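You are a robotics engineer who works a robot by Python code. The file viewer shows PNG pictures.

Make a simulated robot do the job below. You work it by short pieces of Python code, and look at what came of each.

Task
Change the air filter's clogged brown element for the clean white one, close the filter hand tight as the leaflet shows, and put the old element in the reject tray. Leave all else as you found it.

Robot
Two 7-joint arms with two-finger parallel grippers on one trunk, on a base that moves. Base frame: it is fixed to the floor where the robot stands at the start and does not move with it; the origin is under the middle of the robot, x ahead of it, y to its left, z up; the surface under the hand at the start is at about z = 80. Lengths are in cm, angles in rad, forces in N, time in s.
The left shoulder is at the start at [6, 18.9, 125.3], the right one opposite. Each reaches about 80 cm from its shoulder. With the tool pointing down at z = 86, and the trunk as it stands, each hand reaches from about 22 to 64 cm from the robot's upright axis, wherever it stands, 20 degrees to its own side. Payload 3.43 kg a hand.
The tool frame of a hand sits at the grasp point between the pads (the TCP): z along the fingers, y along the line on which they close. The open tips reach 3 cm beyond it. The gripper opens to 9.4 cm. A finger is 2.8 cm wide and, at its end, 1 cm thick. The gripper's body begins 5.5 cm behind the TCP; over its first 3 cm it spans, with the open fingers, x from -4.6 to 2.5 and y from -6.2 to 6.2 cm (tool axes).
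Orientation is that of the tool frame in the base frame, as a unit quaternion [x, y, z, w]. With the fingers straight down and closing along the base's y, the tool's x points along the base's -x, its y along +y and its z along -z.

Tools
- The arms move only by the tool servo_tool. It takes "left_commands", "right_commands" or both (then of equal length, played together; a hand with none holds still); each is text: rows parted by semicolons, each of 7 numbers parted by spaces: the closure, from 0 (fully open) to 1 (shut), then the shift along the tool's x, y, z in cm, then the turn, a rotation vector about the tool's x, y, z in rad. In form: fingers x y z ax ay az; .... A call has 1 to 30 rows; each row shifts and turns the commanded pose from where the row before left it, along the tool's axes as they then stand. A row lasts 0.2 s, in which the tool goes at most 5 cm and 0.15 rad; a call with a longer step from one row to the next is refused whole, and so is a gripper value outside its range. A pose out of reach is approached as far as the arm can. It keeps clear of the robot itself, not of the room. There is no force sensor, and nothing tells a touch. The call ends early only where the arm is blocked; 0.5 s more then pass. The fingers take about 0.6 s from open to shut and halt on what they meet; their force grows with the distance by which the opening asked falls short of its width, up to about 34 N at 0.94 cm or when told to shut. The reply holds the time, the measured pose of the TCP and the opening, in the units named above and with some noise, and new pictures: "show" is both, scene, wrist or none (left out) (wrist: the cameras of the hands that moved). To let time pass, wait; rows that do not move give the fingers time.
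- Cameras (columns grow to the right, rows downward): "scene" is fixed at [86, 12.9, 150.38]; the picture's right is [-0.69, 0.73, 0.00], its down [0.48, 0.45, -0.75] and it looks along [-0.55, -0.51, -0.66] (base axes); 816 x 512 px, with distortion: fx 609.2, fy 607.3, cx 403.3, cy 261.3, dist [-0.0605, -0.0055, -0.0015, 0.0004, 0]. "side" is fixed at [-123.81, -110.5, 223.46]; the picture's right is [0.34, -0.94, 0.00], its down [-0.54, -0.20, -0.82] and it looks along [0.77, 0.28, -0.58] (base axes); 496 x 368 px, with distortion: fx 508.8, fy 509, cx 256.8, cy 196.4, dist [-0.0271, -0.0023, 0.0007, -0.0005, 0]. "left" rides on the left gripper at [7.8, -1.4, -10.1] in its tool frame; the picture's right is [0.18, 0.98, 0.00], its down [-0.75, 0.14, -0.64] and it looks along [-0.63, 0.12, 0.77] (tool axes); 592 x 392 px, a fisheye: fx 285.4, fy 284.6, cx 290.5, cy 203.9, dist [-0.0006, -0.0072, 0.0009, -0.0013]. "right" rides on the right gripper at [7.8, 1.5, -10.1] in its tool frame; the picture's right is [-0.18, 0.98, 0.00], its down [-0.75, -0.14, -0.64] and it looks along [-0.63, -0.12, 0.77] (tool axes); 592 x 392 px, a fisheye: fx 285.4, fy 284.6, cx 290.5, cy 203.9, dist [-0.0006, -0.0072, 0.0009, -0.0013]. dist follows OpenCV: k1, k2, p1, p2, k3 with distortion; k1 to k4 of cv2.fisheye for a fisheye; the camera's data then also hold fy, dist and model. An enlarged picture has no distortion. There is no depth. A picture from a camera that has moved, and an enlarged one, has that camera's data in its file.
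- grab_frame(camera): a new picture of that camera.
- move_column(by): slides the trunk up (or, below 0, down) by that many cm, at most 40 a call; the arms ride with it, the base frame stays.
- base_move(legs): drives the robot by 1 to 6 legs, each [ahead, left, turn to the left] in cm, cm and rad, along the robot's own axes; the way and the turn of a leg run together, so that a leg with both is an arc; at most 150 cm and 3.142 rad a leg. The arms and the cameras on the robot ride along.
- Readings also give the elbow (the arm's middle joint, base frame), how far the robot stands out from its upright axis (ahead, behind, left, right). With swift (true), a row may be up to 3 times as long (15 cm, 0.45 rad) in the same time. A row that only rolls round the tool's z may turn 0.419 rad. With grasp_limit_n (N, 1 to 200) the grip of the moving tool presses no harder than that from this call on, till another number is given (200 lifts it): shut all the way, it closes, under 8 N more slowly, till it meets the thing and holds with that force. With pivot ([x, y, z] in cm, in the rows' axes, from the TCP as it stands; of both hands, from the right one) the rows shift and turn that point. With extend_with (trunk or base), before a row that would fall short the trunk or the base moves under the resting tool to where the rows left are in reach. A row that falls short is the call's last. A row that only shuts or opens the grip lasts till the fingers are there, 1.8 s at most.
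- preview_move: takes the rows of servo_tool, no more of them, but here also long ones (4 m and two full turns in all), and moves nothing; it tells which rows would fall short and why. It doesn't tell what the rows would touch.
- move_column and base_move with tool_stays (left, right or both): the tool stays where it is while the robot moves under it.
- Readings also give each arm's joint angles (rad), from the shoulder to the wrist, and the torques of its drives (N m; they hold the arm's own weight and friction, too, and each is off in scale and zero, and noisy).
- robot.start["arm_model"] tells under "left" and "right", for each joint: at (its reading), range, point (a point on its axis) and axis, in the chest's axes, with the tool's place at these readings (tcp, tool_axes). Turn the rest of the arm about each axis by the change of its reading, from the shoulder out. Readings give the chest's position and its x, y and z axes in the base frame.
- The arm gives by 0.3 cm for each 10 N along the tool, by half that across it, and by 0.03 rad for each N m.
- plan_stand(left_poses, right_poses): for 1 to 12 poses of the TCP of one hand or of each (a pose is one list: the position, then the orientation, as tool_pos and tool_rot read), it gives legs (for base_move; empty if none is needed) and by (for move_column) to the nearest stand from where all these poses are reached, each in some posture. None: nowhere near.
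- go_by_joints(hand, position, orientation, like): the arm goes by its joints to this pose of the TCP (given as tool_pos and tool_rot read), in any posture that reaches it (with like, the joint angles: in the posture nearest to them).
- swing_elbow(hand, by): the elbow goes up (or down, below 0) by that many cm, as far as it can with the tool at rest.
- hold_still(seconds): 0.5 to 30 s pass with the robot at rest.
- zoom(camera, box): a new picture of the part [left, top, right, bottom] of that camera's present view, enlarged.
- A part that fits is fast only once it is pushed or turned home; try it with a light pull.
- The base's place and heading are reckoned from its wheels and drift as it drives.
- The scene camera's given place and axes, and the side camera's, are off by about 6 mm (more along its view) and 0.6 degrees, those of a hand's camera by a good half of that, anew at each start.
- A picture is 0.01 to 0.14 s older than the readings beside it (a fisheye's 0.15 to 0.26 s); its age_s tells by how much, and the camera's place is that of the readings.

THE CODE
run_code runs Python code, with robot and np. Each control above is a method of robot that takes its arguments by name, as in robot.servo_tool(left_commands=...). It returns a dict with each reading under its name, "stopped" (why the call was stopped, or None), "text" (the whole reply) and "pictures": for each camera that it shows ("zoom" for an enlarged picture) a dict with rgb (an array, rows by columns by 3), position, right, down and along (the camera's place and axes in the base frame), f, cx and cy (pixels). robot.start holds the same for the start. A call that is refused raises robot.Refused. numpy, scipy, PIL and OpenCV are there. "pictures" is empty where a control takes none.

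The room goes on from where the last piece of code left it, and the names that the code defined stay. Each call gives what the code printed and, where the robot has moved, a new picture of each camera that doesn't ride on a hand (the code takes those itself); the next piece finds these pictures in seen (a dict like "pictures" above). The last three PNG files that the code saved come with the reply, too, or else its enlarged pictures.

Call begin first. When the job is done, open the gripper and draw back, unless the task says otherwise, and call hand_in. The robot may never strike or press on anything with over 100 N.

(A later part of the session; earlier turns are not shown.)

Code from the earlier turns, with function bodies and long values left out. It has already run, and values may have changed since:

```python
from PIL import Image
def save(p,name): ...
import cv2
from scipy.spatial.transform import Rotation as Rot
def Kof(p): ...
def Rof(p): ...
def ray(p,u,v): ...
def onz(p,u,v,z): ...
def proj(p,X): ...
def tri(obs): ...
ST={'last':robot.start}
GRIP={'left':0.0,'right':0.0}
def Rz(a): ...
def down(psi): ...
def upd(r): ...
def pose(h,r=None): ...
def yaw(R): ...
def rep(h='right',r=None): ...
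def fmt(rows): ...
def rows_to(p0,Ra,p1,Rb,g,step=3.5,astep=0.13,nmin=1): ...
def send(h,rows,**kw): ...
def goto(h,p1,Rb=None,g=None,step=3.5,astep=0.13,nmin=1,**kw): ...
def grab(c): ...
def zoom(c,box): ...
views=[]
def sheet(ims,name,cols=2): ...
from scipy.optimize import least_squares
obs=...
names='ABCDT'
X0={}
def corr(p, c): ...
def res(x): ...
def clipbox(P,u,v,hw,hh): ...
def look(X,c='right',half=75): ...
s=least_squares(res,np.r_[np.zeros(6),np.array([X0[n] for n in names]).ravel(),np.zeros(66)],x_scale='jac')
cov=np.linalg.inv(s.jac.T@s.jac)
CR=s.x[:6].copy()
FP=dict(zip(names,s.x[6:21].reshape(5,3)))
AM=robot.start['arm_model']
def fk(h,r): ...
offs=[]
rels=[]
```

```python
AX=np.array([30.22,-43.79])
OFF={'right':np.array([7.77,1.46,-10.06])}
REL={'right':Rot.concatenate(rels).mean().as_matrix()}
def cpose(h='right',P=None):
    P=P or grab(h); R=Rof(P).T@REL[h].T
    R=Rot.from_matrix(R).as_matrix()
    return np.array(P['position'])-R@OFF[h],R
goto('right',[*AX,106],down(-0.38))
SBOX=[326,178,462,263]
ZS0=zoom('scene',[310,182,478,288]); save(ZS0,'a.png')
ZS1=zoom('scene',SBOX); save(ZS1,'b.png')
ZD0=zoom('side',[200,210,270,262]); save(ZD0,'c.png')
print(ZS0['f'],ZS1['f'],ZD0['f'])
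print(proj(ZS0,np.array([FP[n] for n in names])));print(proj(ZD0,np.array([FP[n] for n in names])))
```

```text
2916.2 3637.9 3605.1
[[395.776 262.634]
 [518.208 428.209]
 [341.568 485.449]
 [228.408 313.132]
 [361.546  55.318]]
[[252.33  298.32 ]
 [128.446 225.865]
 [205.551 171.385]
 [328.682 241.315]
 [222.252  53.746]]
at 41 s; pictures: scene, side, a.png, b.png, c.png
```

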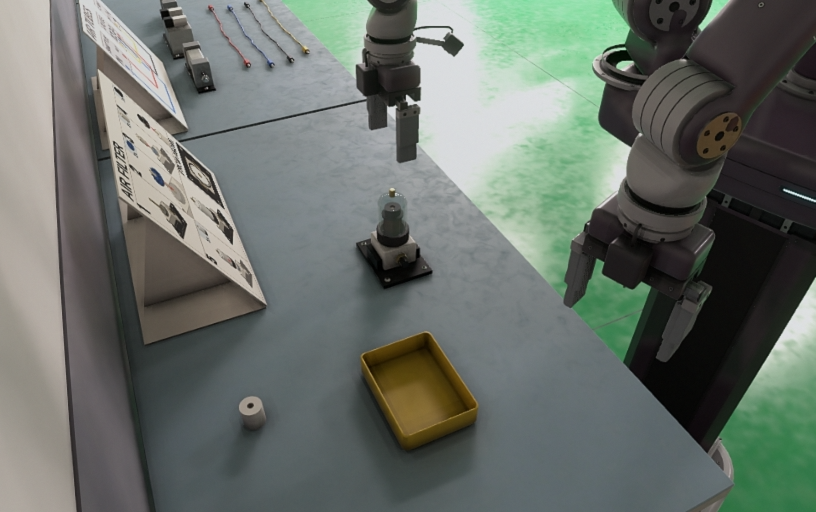

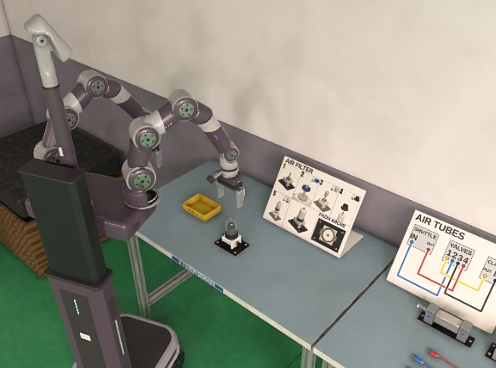

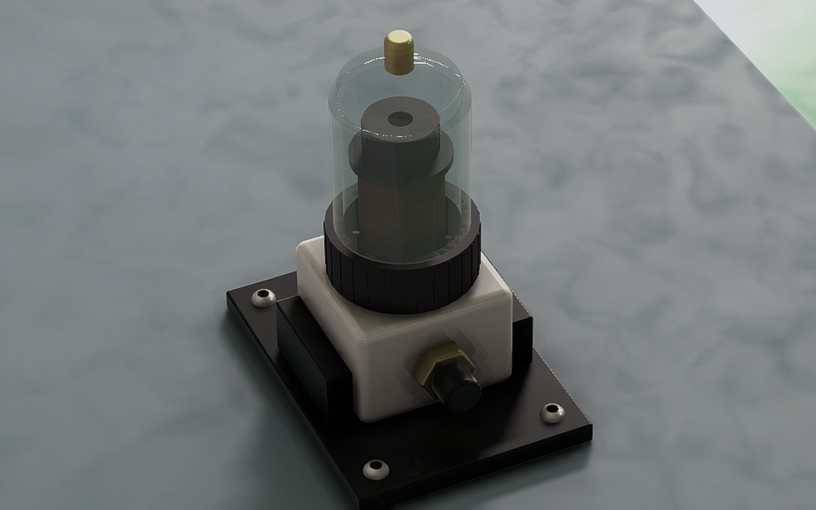

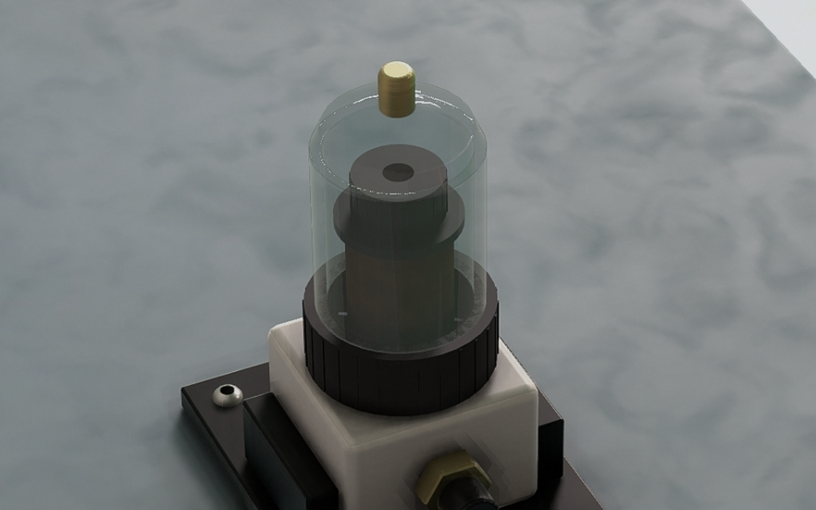

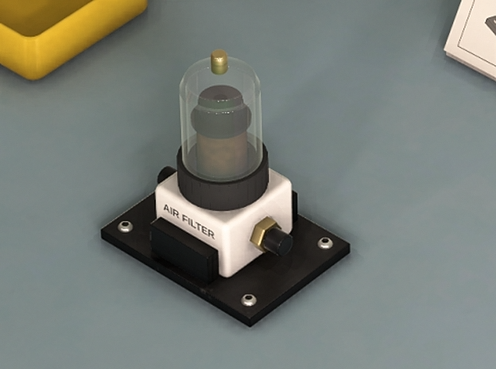

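```python
def fitcam(Z,pts):
    def f(c):
        q=corr(Z,c);o=[]
        for X,uv in pts:o+=list((proj(q,X)-uv)/1.0)
        return np.r_[o,c[:3]/np.array([.6,.6,1.0]),c[3:]/0.01]
    s=least_squares(f,np.zeros(6),x_scale='jac');print(s.x,s.fun[:-6]);return s.x
CS=fitcam(ZS0,[(FP['B'],(553,408)),(FP['C'],(376,465)),(FP['D'],(263,293)),(FP['T'],(399,36))])
CD=fitcam(ZD0,[(FP['A'],(249,297.5)),(FP['B'],(125,225)),(FP['D'],(325,241)),(FP['T'],(219,53.5))])
CC={'scene':CS,'side':CD,'right':CR,'left':np.zeros(6)}
def circ(c,z,r,n=72):
    a=np.linspace(0,2*np.pi,n);return np.c_[c[0]+r*np.cos(a),c[1]+r*np.sin(a),np.full(n,z)]
def overlay(Z,curves,gain=1.0,sc=1):
    im=np.clip(255*(Z['rgb']/255.)**(1/gain),0,255).astype(np.uint8)
    im=cv2.resize(im,None,fx=sc,fy=sc,interpolation=cv2.INTER_CUBIC)
    cols=[(255,0,0),(0,255,0),(0,128,255),(255,255,0),(255,0,255),(0,255,255)]
    for k,c in enumerate(curves):
        for uv in np.atleast_2d(proj(Z,c)):
            x,y=(uv+.5)*sc-.5
            if abs(x)<1e4 and abs(y)<1e4: cv2.circle(im,(int(round(x)),int(round(y))),1 if sc>1 else 0,cols[k%6],-1)
    return im
def axz(Z,u,v,c=None):
    c=AX if c is None else c
    o,d=ray(Z,u,v);t=((c-o[:2])@d[:2])/(d[:2]@d[:2]);X=o+t*d
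    n=np.array([-d[1],d[0]])/np.linalg.norm(d[:2])
    return round(X[2],2),round(float((X[:2]-c)@n),2)
q=corr(ZS1,CS)
for n,uv in dict(nuttop=(398,172),nutL=(349,172),nutR=(447,172),flL=(333,212),flR=(465,212),elL=(345,270),elR=(454,270),bowlL=(309,150),bowlR=(487,150),ringL=(302,305),ringR=(498,305),tipbase=(397,108)).items(): print(n,axz(q,*uv))
Image.fromarray(overlay(q,[circ(AX,84.5,2.7),circ(AX,86.5,2.7),circ(AX,91,1.3),circ(AX,89.6,1.75),circ(AX,92.2,2.3)],gain=1.6,sc=2)).save('a.png')
```

```text
[-0.522  0.093 -0.249 -0.006 -0.007 -0.004] [-0.423  0.553  0.514 -0.074  0.273 -0.15  -0.387 -0.304]
[-0.003 -0.03  -0.197 -0.     0.001 -0.001] [-0.221  0.196  0.076  0.165  0.129 -0.176  0.019 -0.186]
nuttop (np.float64(91.38), 0.01)
nutL (np.float64(91.42), 1.34)
nutR (np.float64(91.37), -1.32)
flL (np.float64(90.08), 1.81)
flR (np.float64(90.01), -1.81)
elL (np.float64(88.06), 1.53)
elR (np.float64(87.99), -1.5)
bowlL (np.float64(92.21), 2.4)
bowlR (np.float64(92.12), -2.41)
ringL (np.float64(86.89), 2.76)
ringR (np.float64(86.78), -2.73)
tipbase (np.float64(93.5), 0.0)
at 41 s; pictures: a.png
```

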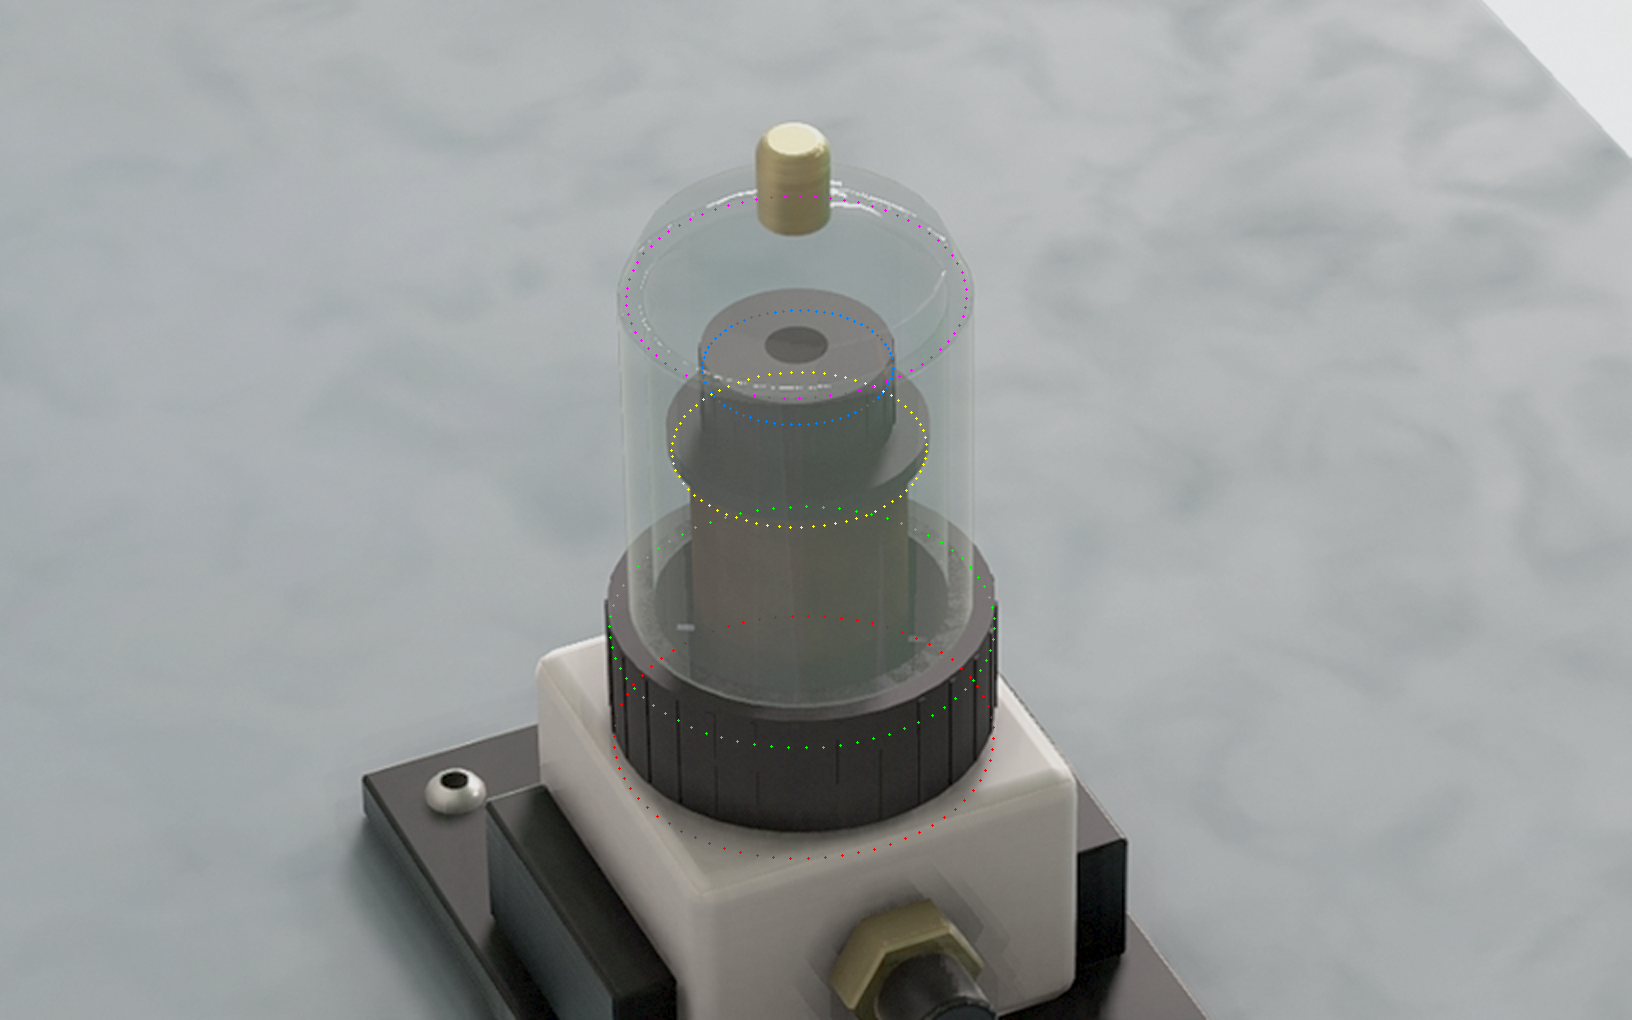

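```python
def crep(h='right'):
    p,R=cpose(h); r=ST['last']
    print(f"t={r['t']:.1f} cam-pose p={p} yaw={yaw(R):.3f} z_ax={R[:2,2]} open={r[h+'_opening']} j7={r[h+'_joint angles'][6]} tq={np.array(r[h+'_joint torques'])}")
    return p,R
def fine(h,p1,Rb=None,n=3,tol=0.04,g=None,**kw):
    for i in range(n):
        p0,Ra=cpose(h)
        Rt=Ra if Rb is None else Rb
        if np.linalg.norm(p0-p1)<tol and Rot.from_matrix(Ra.T@Rt).magnitude()<0.005: break
        r=send(h,rows_to(p0,Ra,np.array(p1,float),Rt,GRIP[h] if g is None else g,step=2.0),**kw)
        if r['stopped']: break
    return crep(h)
def roll(h,dpsi,dz=0,astep=0.4,g=None,**kw):
    # dpsi>0: counter-clockwise from above; dz>0: up
    n=max(1,int(np.ceil(abs(dpsi)/astep)))
    if dz!=0: n=max(n,int(np.ceil(abs(dpsi)/0.145)))
    return send(h,[[GRIP[h] if g is None else g,0,0,-dz/n,0,0,-dpsi/n]]*n,**kw)
roll('right',-3.15); crep()
goto('right',[*AX,99],down(-3.53)); fine('right',[*AX,99],down(-3.53))
goto('right',[*AX,90.7],down(-3.53),step=2); fine('right',[*AX,90.7],down(-3.53))
def shots(X,half=(45,30),names=('a.png','b.png','c.png'),rh=75):
    out={}
    for c,hf in zip(('scene','side','right'),(half[0],half[1],rh)):
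        P,Z=look(X,c,hf); out[c]=corr(Z,CC[c])
    return out
o=shots([*AX,90],half=(55,32))
sheet([o['scene'],o['side'],o['right']],'a.png')
```

```text
t=42.9 cam-pose p=[ 30.134 -44.049 106.019] yaw=2.746 z_ax=[-0.002  0.006] open=9.39 j7=2.719 tq=[ -0.75 -11.7   -7.53  -3.15   0.11   0.02   0.  ]
t=45.8 cam-pose p=[ 30.119 -43.921  99.103] yaw=2.755 z_ax=[0.005 0.001] open=9.39 j7=2.714 tq=[ -0.78 -12.16  -7.6   -2.77   0.12   0.05   0.04]
t=48.9 cam-pose p=[ 30.094 -43.945  90.616] yaw=2.757 z_ax=[-0.003 -0.003] open=9.39 j7=2.758 tq=[ -0.66 -13.96  -6.95  -1.42   0.12   0.01   0.04]
at 49 s; pictures: scene, side, a.png
```

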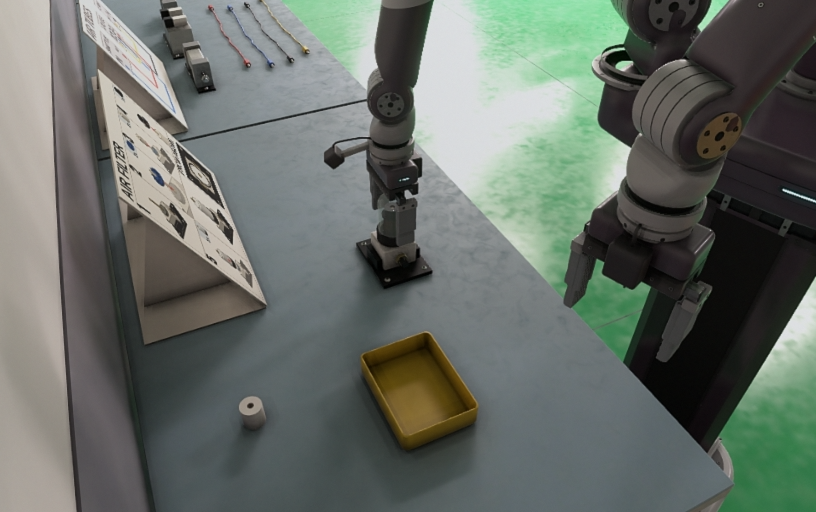

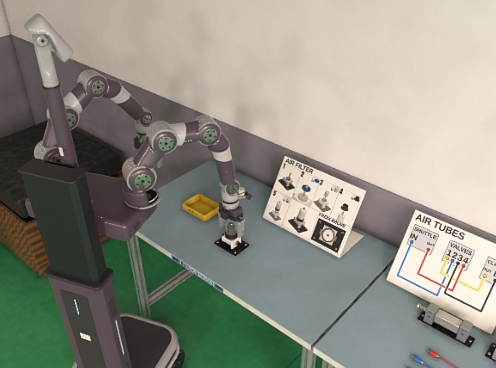

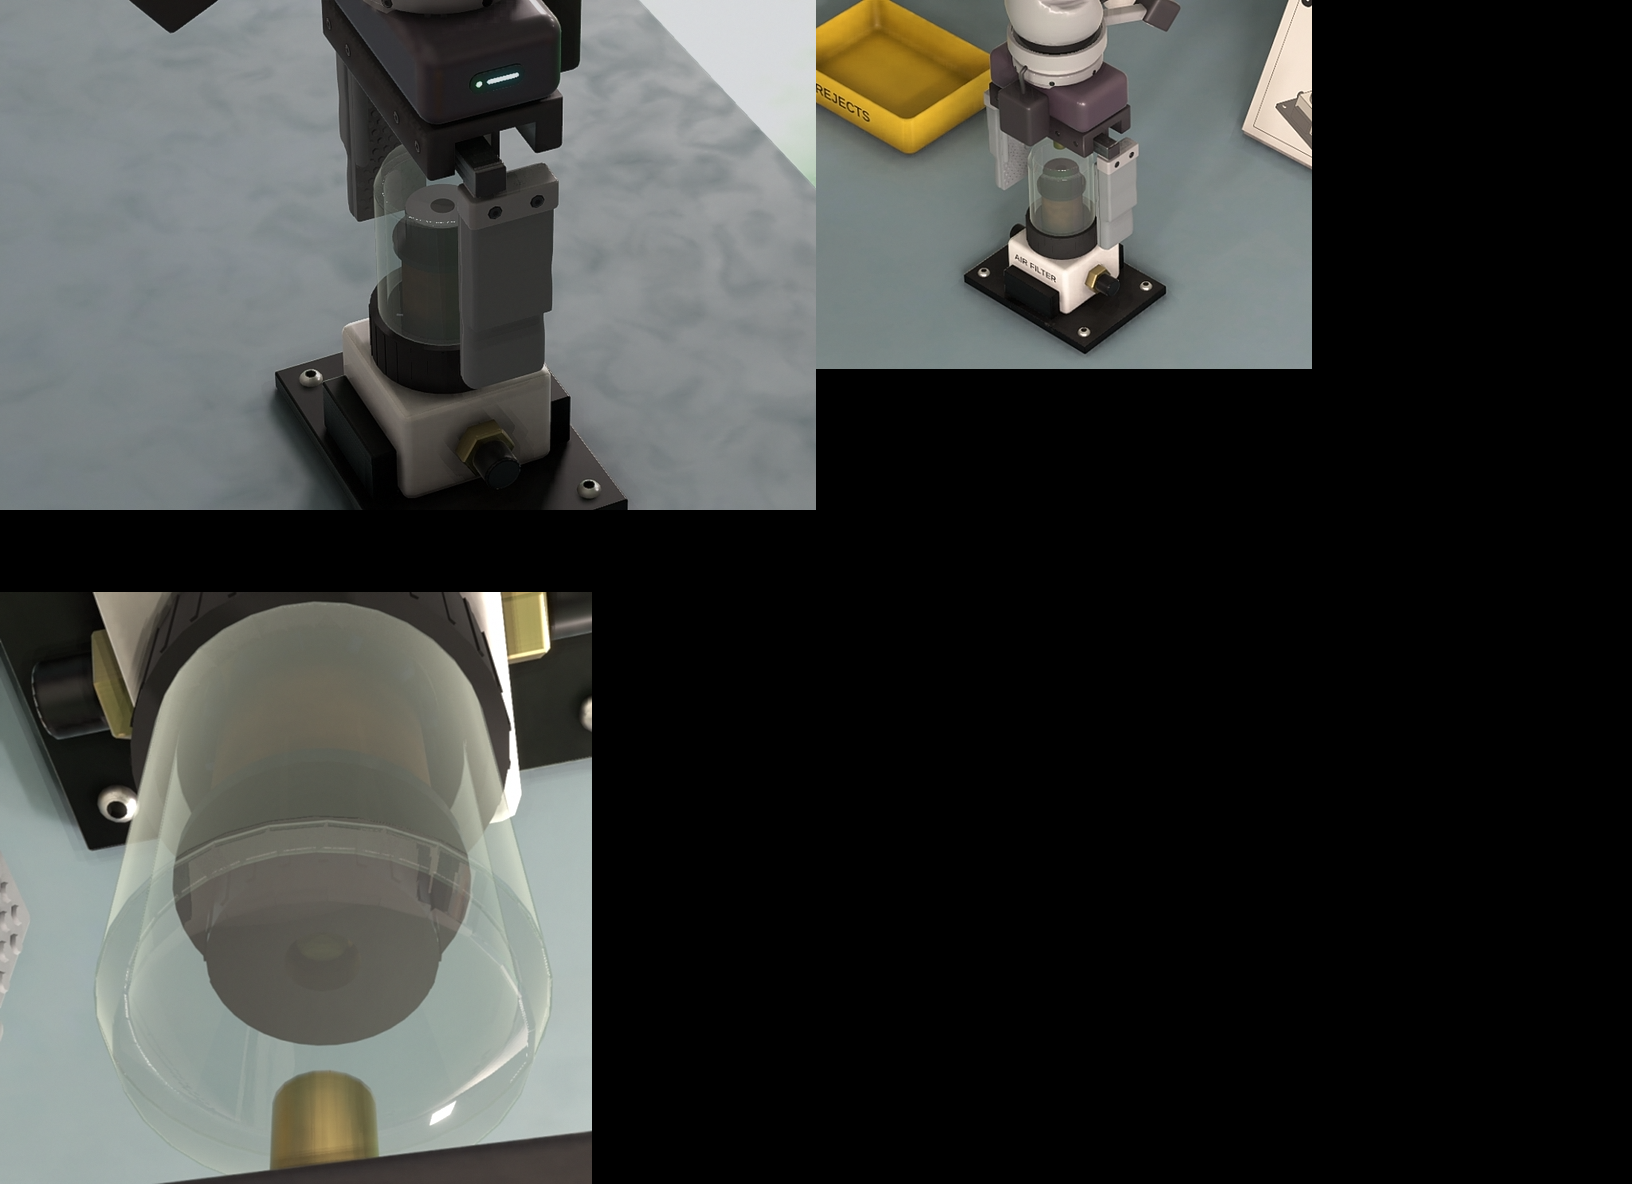

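```python
def shift(h,d,g=None,n=1,**kw):
    R=pose(h)[1]; v=R.T@np.array(d,float)/n
    return send(h,[[GRIP[h] if g is None else g,*v,0,0,0]]*n,**kw)
def spot(Z,uv,rad=14):
    # centre of a screw's dark socket
    g=Z['rgb'].astype(float).mean(2);u,v=uv
    for it in range(3):
        yy,xx=np.mgrid[:g.shape[0],:g.shape[1]]
        m=((xx-u)**2+(yy-v)**2<rad**2)
        w=np.clip(90-g,0,40)*m
        u,v=(w*xx).sum()/w.sum(),(w*yy).sum()/w.sum()
    return np.array([u,v])
def probe():
    P=grab('right');u,v=proj(P,FP['B']);Z=corr(zoom('right',clipbox(P,u,v,30,30)),CR)
    uv=proj(Z,FP['B']);m=spot(Z,uv,rad=0.27*Z['f']/np.linalg.norm(Z['position']-FP['B']))
    p,R=cpose('right',P)
    print('cam',p,R[:2,2],'read',pose('right')[0],'screw err',onz(Z,*m,FP['B'][2])-FP['B'],ST['last']['right_joint angles'])
    return Z
Z=probe()
for d in [(0,0,0),(0,0,0),(0.1,0,0),(0,0.1,0),(0,0.1,0),(0,0,0.1),(0,0,0)]:
    shift('right',d); print(d,end=' '); Z=probe()
save(Z,'a.png')
```

```text
cam [ 30.094 -43.945  90.616] [-0.003 -0.003] read [ 30.04 -43.81  90.69] screw err [-0.194  0.081  0.   ] [0.799, 0.66, 0.735, 1.56, -0.03, 0.185, 2.758]
(0, 0, 0) cam [ 30.085 -43.952  90.607] [-0.003 -0.004] read [ 30.04 -43.81  90.68] screw err [-0.183  0.068  0.   ] [0.799, 0.66, 0.735, 1.56, -0.03, 0.185, 2.759]
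(0, 0, 0) cam [ 30.086 -43.94   90.607] [-0.003 -0.004] read [ 30.04 -43.8   90.68] screw err [-0.185  0.074  0.   ] [0.799, 0.66, 0.735, 1.56, -0.03, 0.185, 2.759]
(0.1, 0, 0) cam [ 30.086 -43.95   90.607] [-0.003 -0.004] read [ 30.04 -43.8   90.68] screw err [-0.184  0.064  0.   ] [0.799, 0.66, 0.735, 1.56, -0.03, 0.185, 2.759]
(0, 0.1, 0) cam [ 30.27  -43.862  90.661] [-0.002 -0.005] read [ 30.13 -43.74  90.64] screw err [0.01  0.158 0.   ] [0.796, 0.66, 0.735, 1.559, -0.03, 0.187, 2.763]
(0, 0.1, 0) cam [ 30.148 -43.776  90.701] [-0.003 -0.005] read [ 30.23 -43.72  90.7 ] screw err [-0.233  0.218  0.   ] [0.796, 0.656, 0.735, 1.562, -0.03, 0.185, 2.763]
(0, 0, 0.1) cam [ 30.289 -43.881  90.752] [-0.002 -0.005] read [ 30.27 -43.73  90.89] screw err [-0.034  0.043  0.   ] [0.796, 0.654, 0.735, 1.564, -0.03, 0.187, 2.761]
(0, 0, 0) cam [ 30.278 -43.87   90.743] [-0.002 -0.005] read [ 30.26 -43.72  90.89] screw err [-0.023  0.018  0.   ] [0.796, 0.654, 0.735, 1.564, -0.03, 0.187, 2.761]
at 51 s; pictures: scene, side, a.png
```

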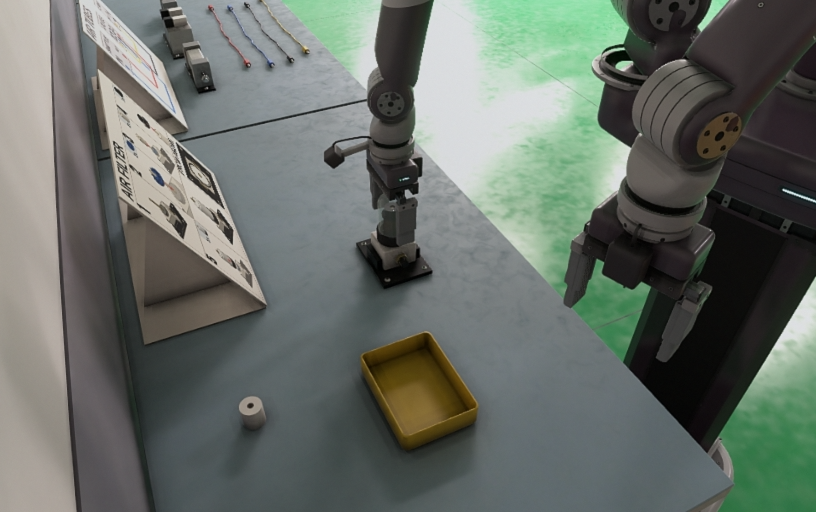

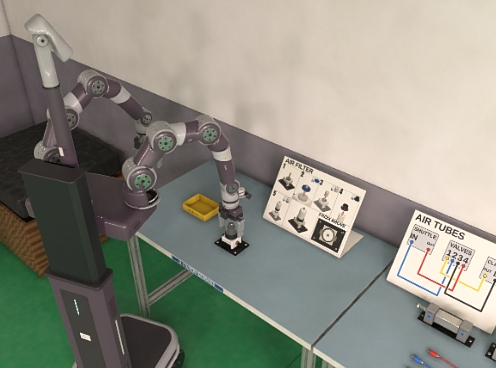

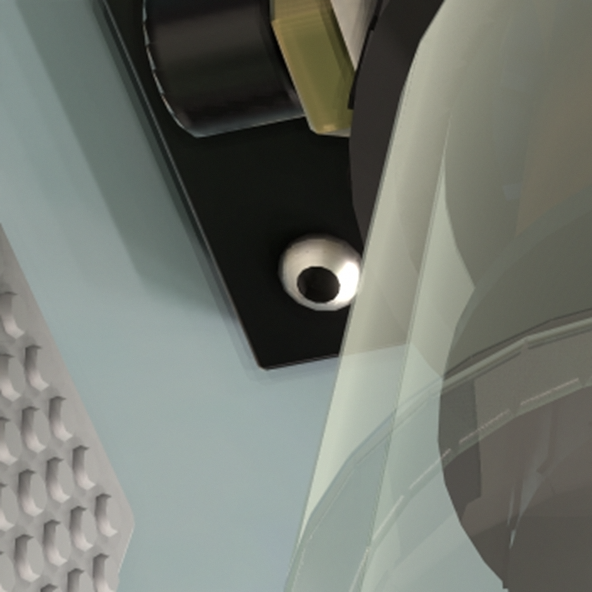

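```python
def grip(h,g,lim=None,extra=1):
    kw={} if lim is None else dict(grasp_limit_n=lim)
    return send(h,[[g,0,0,0,0,0,0]]*(1+extra),**kw)
grip('right',0.42); crep()
grip('right',1.0,lim=200); crep()
HB=[215,60,395,240]
G0=zoom('right',HB)
for i in range(5):
    roll('right',0.1); crep()
G1=zoom('right',HB)
sheet([G0,G1],'a.png')
```

```text
t=52.2 cam-pose p=[ 30.307 -43.898  90.725] yaw=2.753 z_ax=[-0.003 -0.004] open=5.47 j7=2.761 tq=[ -0.73 -13.93  -6.41  -2.2    0.07   0.01   0.05]
t=53.2 cam-pose p=[ 30.303 -43.865  90.719] yaw=2.753 z_ax=[-0.004 -0.004] open=4.74 j7=2.765 tq=[ -0.49 -14.25  -6.61  -2.1    0.16  -0.1    0.06]
t=53.8 cam-pose p=[ 30.228 -43.767  90.914] yaw=2.846 z_ax=[-0.003 -0.003] open=4.74 j7=2.674 tq=[ -1.04 -14.16  -7.31  -2.19  -0.2   -0.2   -0.33]
t=54.3 cam-pose p=[ 30.15  -43.722  90.819] yaw=2.945 z_ax=[-0.003 -0.003] open=4.74 j7=2.574 tq=[ -1.08 -13.9   -6.52  -2.25  -0.2   -0.34  -0.21]
t=54.8 cam-pose p=[ 30.269 -43.754  90.758] yaw=3.052 z_ax=[-0.003 -0.003] open=4.74 j7=2.468 tq=[ -0.91 -14.82  -7.25  -2.12  -0.03  -0.3   -0.08]
t=55.3 cam-pose p=[ 30.226 -43.859  90.74 ] yaw=-3.134 z_ax=[-0.002 -0.006] open=4.74 j7=2.37 tq=[ -0.66 -13.42  -6.48  -1.44   0.03   0.29  -0.01]
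t=55.9 cam-pose p=[ 30.352 -43.818  90.749] yaw=-3.032 z_ax=[-0.002 -0.004] open=4.74 j7=2.276 tq=[ -2.09 -12.53  -6.07  -0.91   0.07   0.46   0.08]
at 56 s; pictures: scene, side, a.png
```

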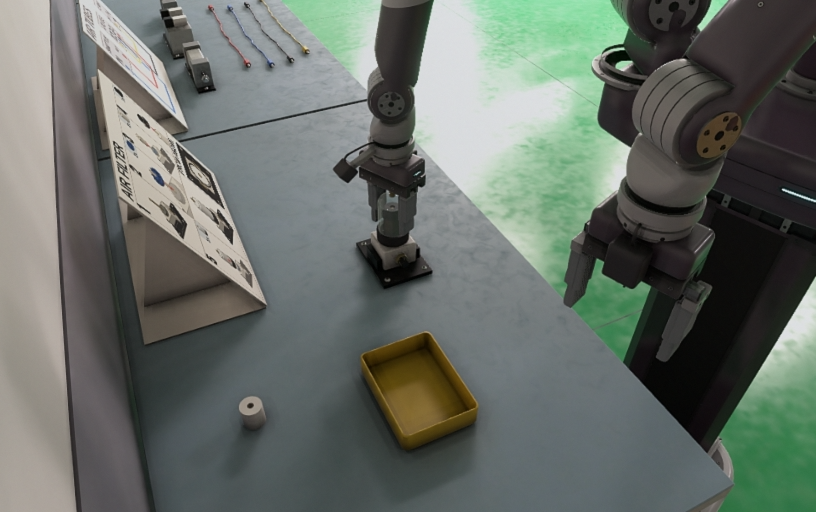

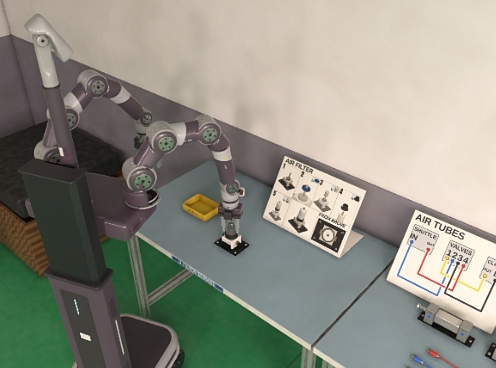

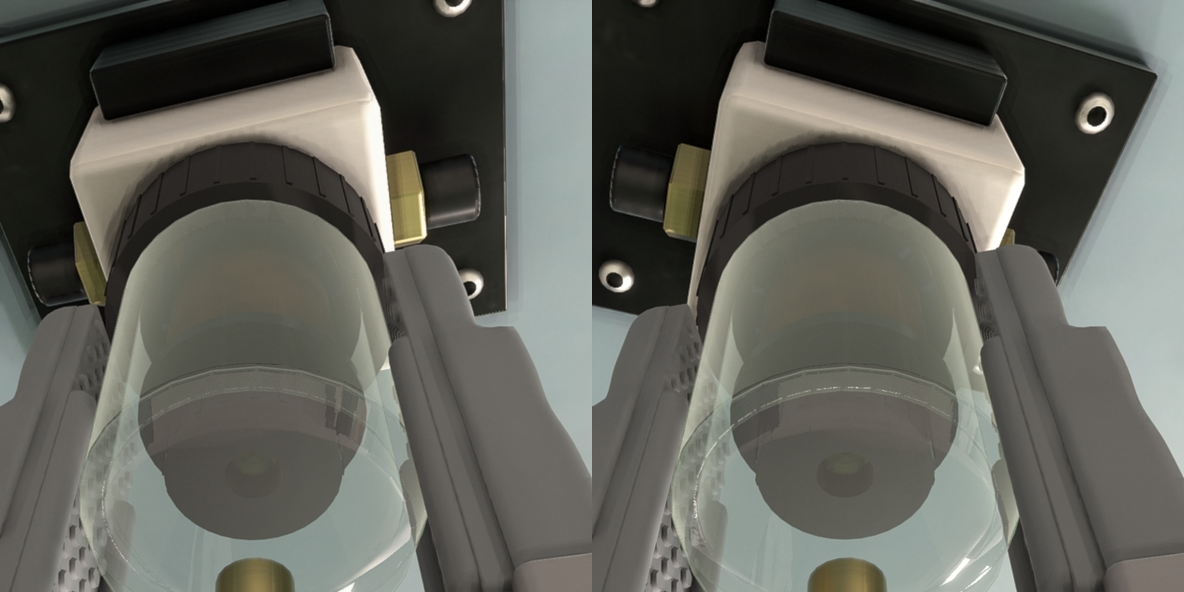

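```python
ims=[]
for i in range(6):
    roll('right',0.84,dz=0.03); crep()
    if i%2: ims.append(zoom('right',HB))
o=shots([*AX,88],half=(42,32))
sheet(ims+[o['scene']],'a.png')
```

```text
t=57.4 cam-pose p=[ 30.268 -43.65   90.878] yaw=-2.186 z_ax=[ 0.002 -0.005] open=4.74 j7=1.396 tq=[ -0.06 -14.32  -6.62  -1.42   0.08   0.64   0.01]
t=59.1 cam-pose p=[ 30.238 -43.872  90.911] yaw=-1.346 z_ax=[ 0.005 -0.001] open=4.74 j7=0.532 tq=[  0.17 -15.66  -7.28  -2.36  -0.09  -0.06   0.03]
t=60.6 cam-pose p=[ 30.123 -43.726  90.832] yaw=-0.507 z_ax=[0.004 0.002] open=4.74 j7=-0.316 tq=[ -1.12 -15.46  -8.13  -2.47   0.01   0.25   0.1 ]
t=62.1 cam-pose p=[ 30.238 -43.891  91.041] yaw=0.333 z_ax=[0.001 0.004] open=4.74 j7=-1.15 tq=[ -1.06 -16.39  -7.76  -2.17  -0.04   0.05   0.02]
t=63.6 cam-pose p=[ 30.212 -43.85   90.901] yaw=1.178 z_ax=[-0.003  0.002] open=4.74 j7=-1.967 tq=[ -1.71 -15.46  -8.1   -1.73  -0.01   0.29   0.03]
t=65.1 cam-pose p=[ 30.217 -43.839  90.987] yaw=2.013 z_ax=[-0.004 -0.002] open=4.74 j7=-2.786 tq=[ -0.66 -15.67  -7.43  -1.38  -0.07   0.59   0.07]
at 65 s; pictures: scene, side, a.png
```

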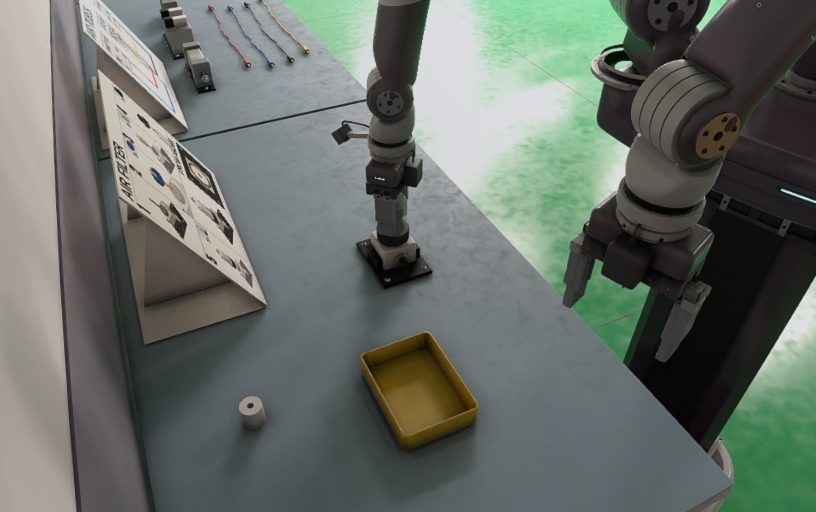

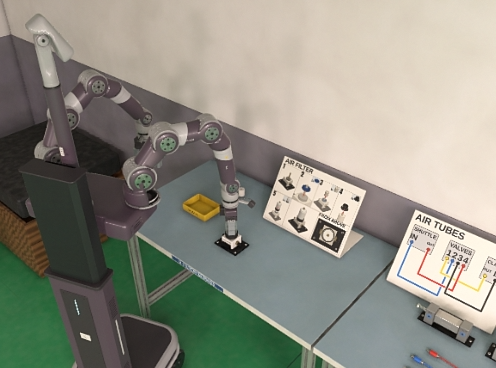

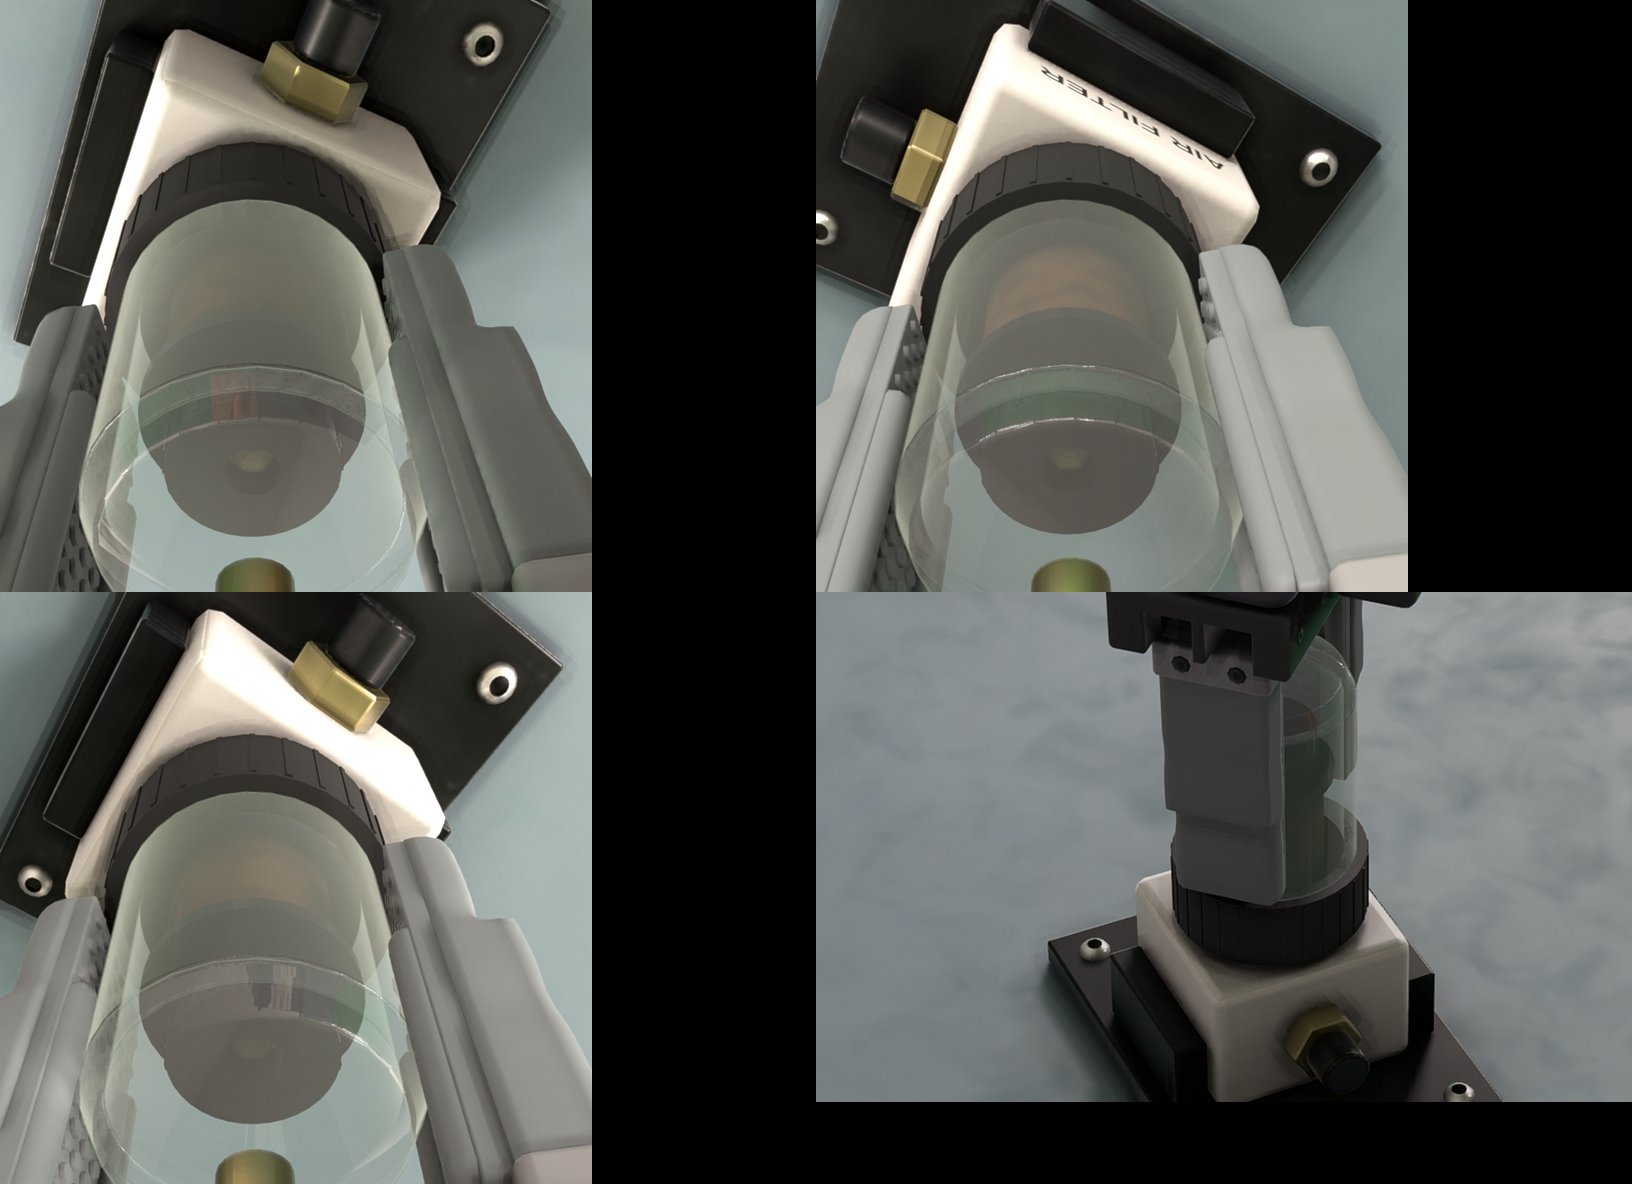

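```python
BT=5.543
def pulltest(dz=0.3,box=None):
    box=box or HB
    a=zoom('right',box); crep()
    shift('right',[0,0,dz]); crep(); b=zoom('right',box)
    return a,b
a,b=pulltest()
sheet([a,b],'a.png')
```

```text
t=65.1 cam-pose p=[ 30.217 -43.839  90.987] yaw=2.013 z_ax=[-0.004 -0.002] open=4.74 j7=-2.786 tq=[ -0.66 -15.67  -7.43  -1.38  -0.07   0.59   0.07]
t=65.5 cam-pose p=[ 30.217 -43.837  90.989] yaw=2.013 z_ax=[-0.005 -0.001] open=4.74 j7=-2.786 tq=[ -0.89 -18.73  -8.83  -1.55   0.07   0.4    0.15]
at 65 s; pictures: scene, side, a.png
```

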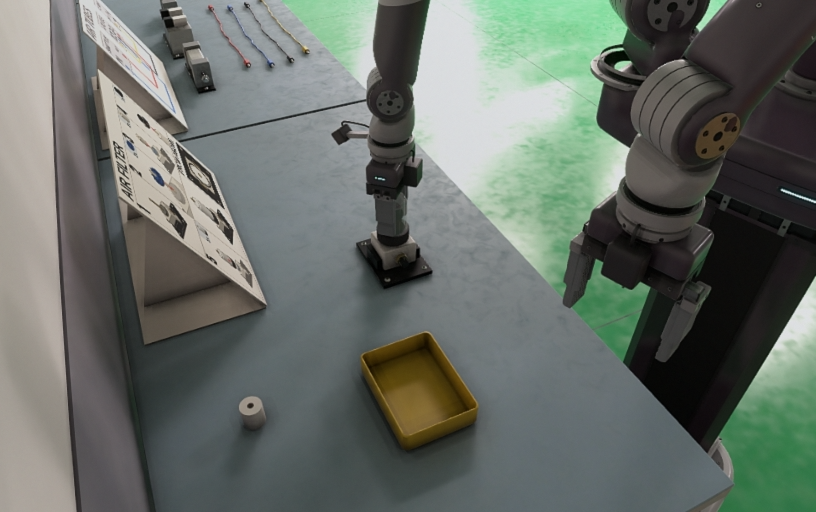

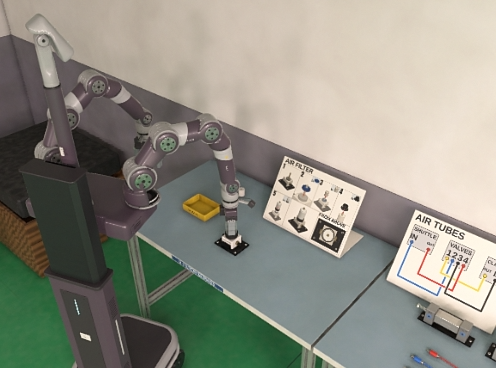

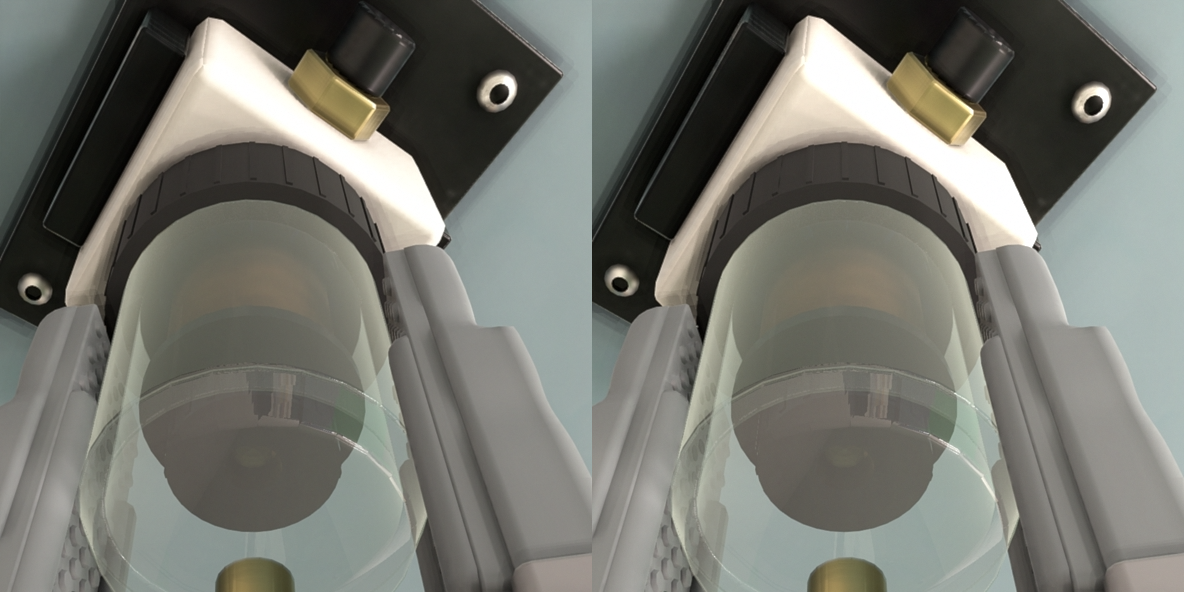

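```python
def wait(s=0.5): return upd(robot.hold_still(seconds=s))
shift('right',[0,0,-0.3]); grip('right',0.3); crep()
roll('right',-5.54); crep()
grip('right',0.42); grip('right',1.0); crep()
shift('right',[0,0,0.1])
ims=[]
for i in range(8):
    roll('right',0.69,dz=0.025); p,R=crep(); BT+=0.69
wait(); a,b=pulltest(0.25); wait(); b=zoom('right',HB)
o=shots([*AX,88],half=(42,32))
sheet([a,b,o['scene'],o['side']],'a.png')
```

```text
t=66.7 cam-pose p=[ 30.247 -43.813  91.189] yaw=2.012 z_ax=[-0.006  0.001] open=6.54 j7=-2.787 tq=[ -0.32 -14.07  -7.42  -1.93   0.15   0.08   0.11]
t=69.9 cam-pose p=[ 30.28  -43.86   91.162] yaw=2.752 z_ax=[-0.008  0.005] open=6.54 j7=2.744 tq=[ -0.92 -13.57  -7.19  -2.27   0.14   0.12   0.07]
t=71.7 cam-pose p=[ 30.157 -43.71   91.13 ] yaw=2.754 z_ax=[-0.001 -0.002] open=4.71 j7=2.745 tq=[ -0.78 -13.81  -7.41  -2.04   0.07  -0.08   0.08]
t=73.9 cam-pose p=[ 30.179 -43.861  91.158] yaw=-2.836 z_ax=[-0.003 -0.004] open=4.71 j7=2.054 tq=[ -0.75 -16.47  -9.21  -2.64   0.05  -0.21   0.03]
t=75.2 cam-pose p=[ 30.237 -43.787  91.233] yaw=-2.147 z_ax=[ 0.    -0.002] open=4.71 j7=1.358 tq=[ -0.93 -16.91  -9.25  -3.2    0.18  -0.35  -0.03]
t=76.5 cam-pose p=[ 30.338 -43.782  91.359] yaw=-1.456 z_ax=[ 0.002 -0.003] open=4.71 j7=0.663 tq=[ -1.44 -15.78  -8.32  -2.07   0.04   0.39   0.07]
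t=77.9 cam-pose p=[ 30.366 -43.79   91.355] yaw=-0.767 z_ax=[0.001 0.   ] open=4.71 j7=-0.04 tq=[  0.08 -16.69  -8.3   -1.65  -0.14   0.27  -0.03]
t=79.2 cam-pose p=[ 30.291 -43.831  91.244] yaw=-0.078 z_ax=[0.001 0.001] open=4.71 j7=-0.731 tq=[  0.24 -16.37  -8.24  -1.51  -0.1    0.31  -0.02]
t=80.5 cam-pose p=[ 30.207 -43.819  91.355] yaw=0.617 z_ax=[-0.002  0.002] open=4.71 j7=-1.426 tq=[  0.22 -18.05  -9.85  -2.57  -0.15  -0.06   0.05]
t=81.9 cam-pose p=[ 30.222 -43.728  91.27 ] yaw=1.306 z_ax=[-0.001  0.   ] open=4.71 j7=-2.105 tq=[ -0.66 -17.51  -9.14  -3.53   0.02   0.     0.02]
t=83.6 cam-pose p=[ 30.188 -43.624  91.399] yaw=1.997 z_ax=[-0.002  0.001] open=4.71 j7=-2.798 tq=[  0.46 -19.49 -10.74  -4.1   -0.06  -0.38   0.01]
t=84.1 cam-pose p=[ 30.195 -43.623  91.401] yaw=1.997 z_ax=[-0.002  0.001] open=4.71 j7=-2.798 tq=[  0.65 -19.72 -10.59  -3.61  -0.07  -0.57   0.07]
t=84.5 cam-pose p=[ 30.193 -43.622  91.402] yaw=1.997 z_ax=[-0.002  0.001] open=4.71 j7=-2.796 tq=[  0.74 -21.81 -11.09  -3.96  -0.15  -0.49   0.04]
at 85 s; pictures: scene, side, a.png
```

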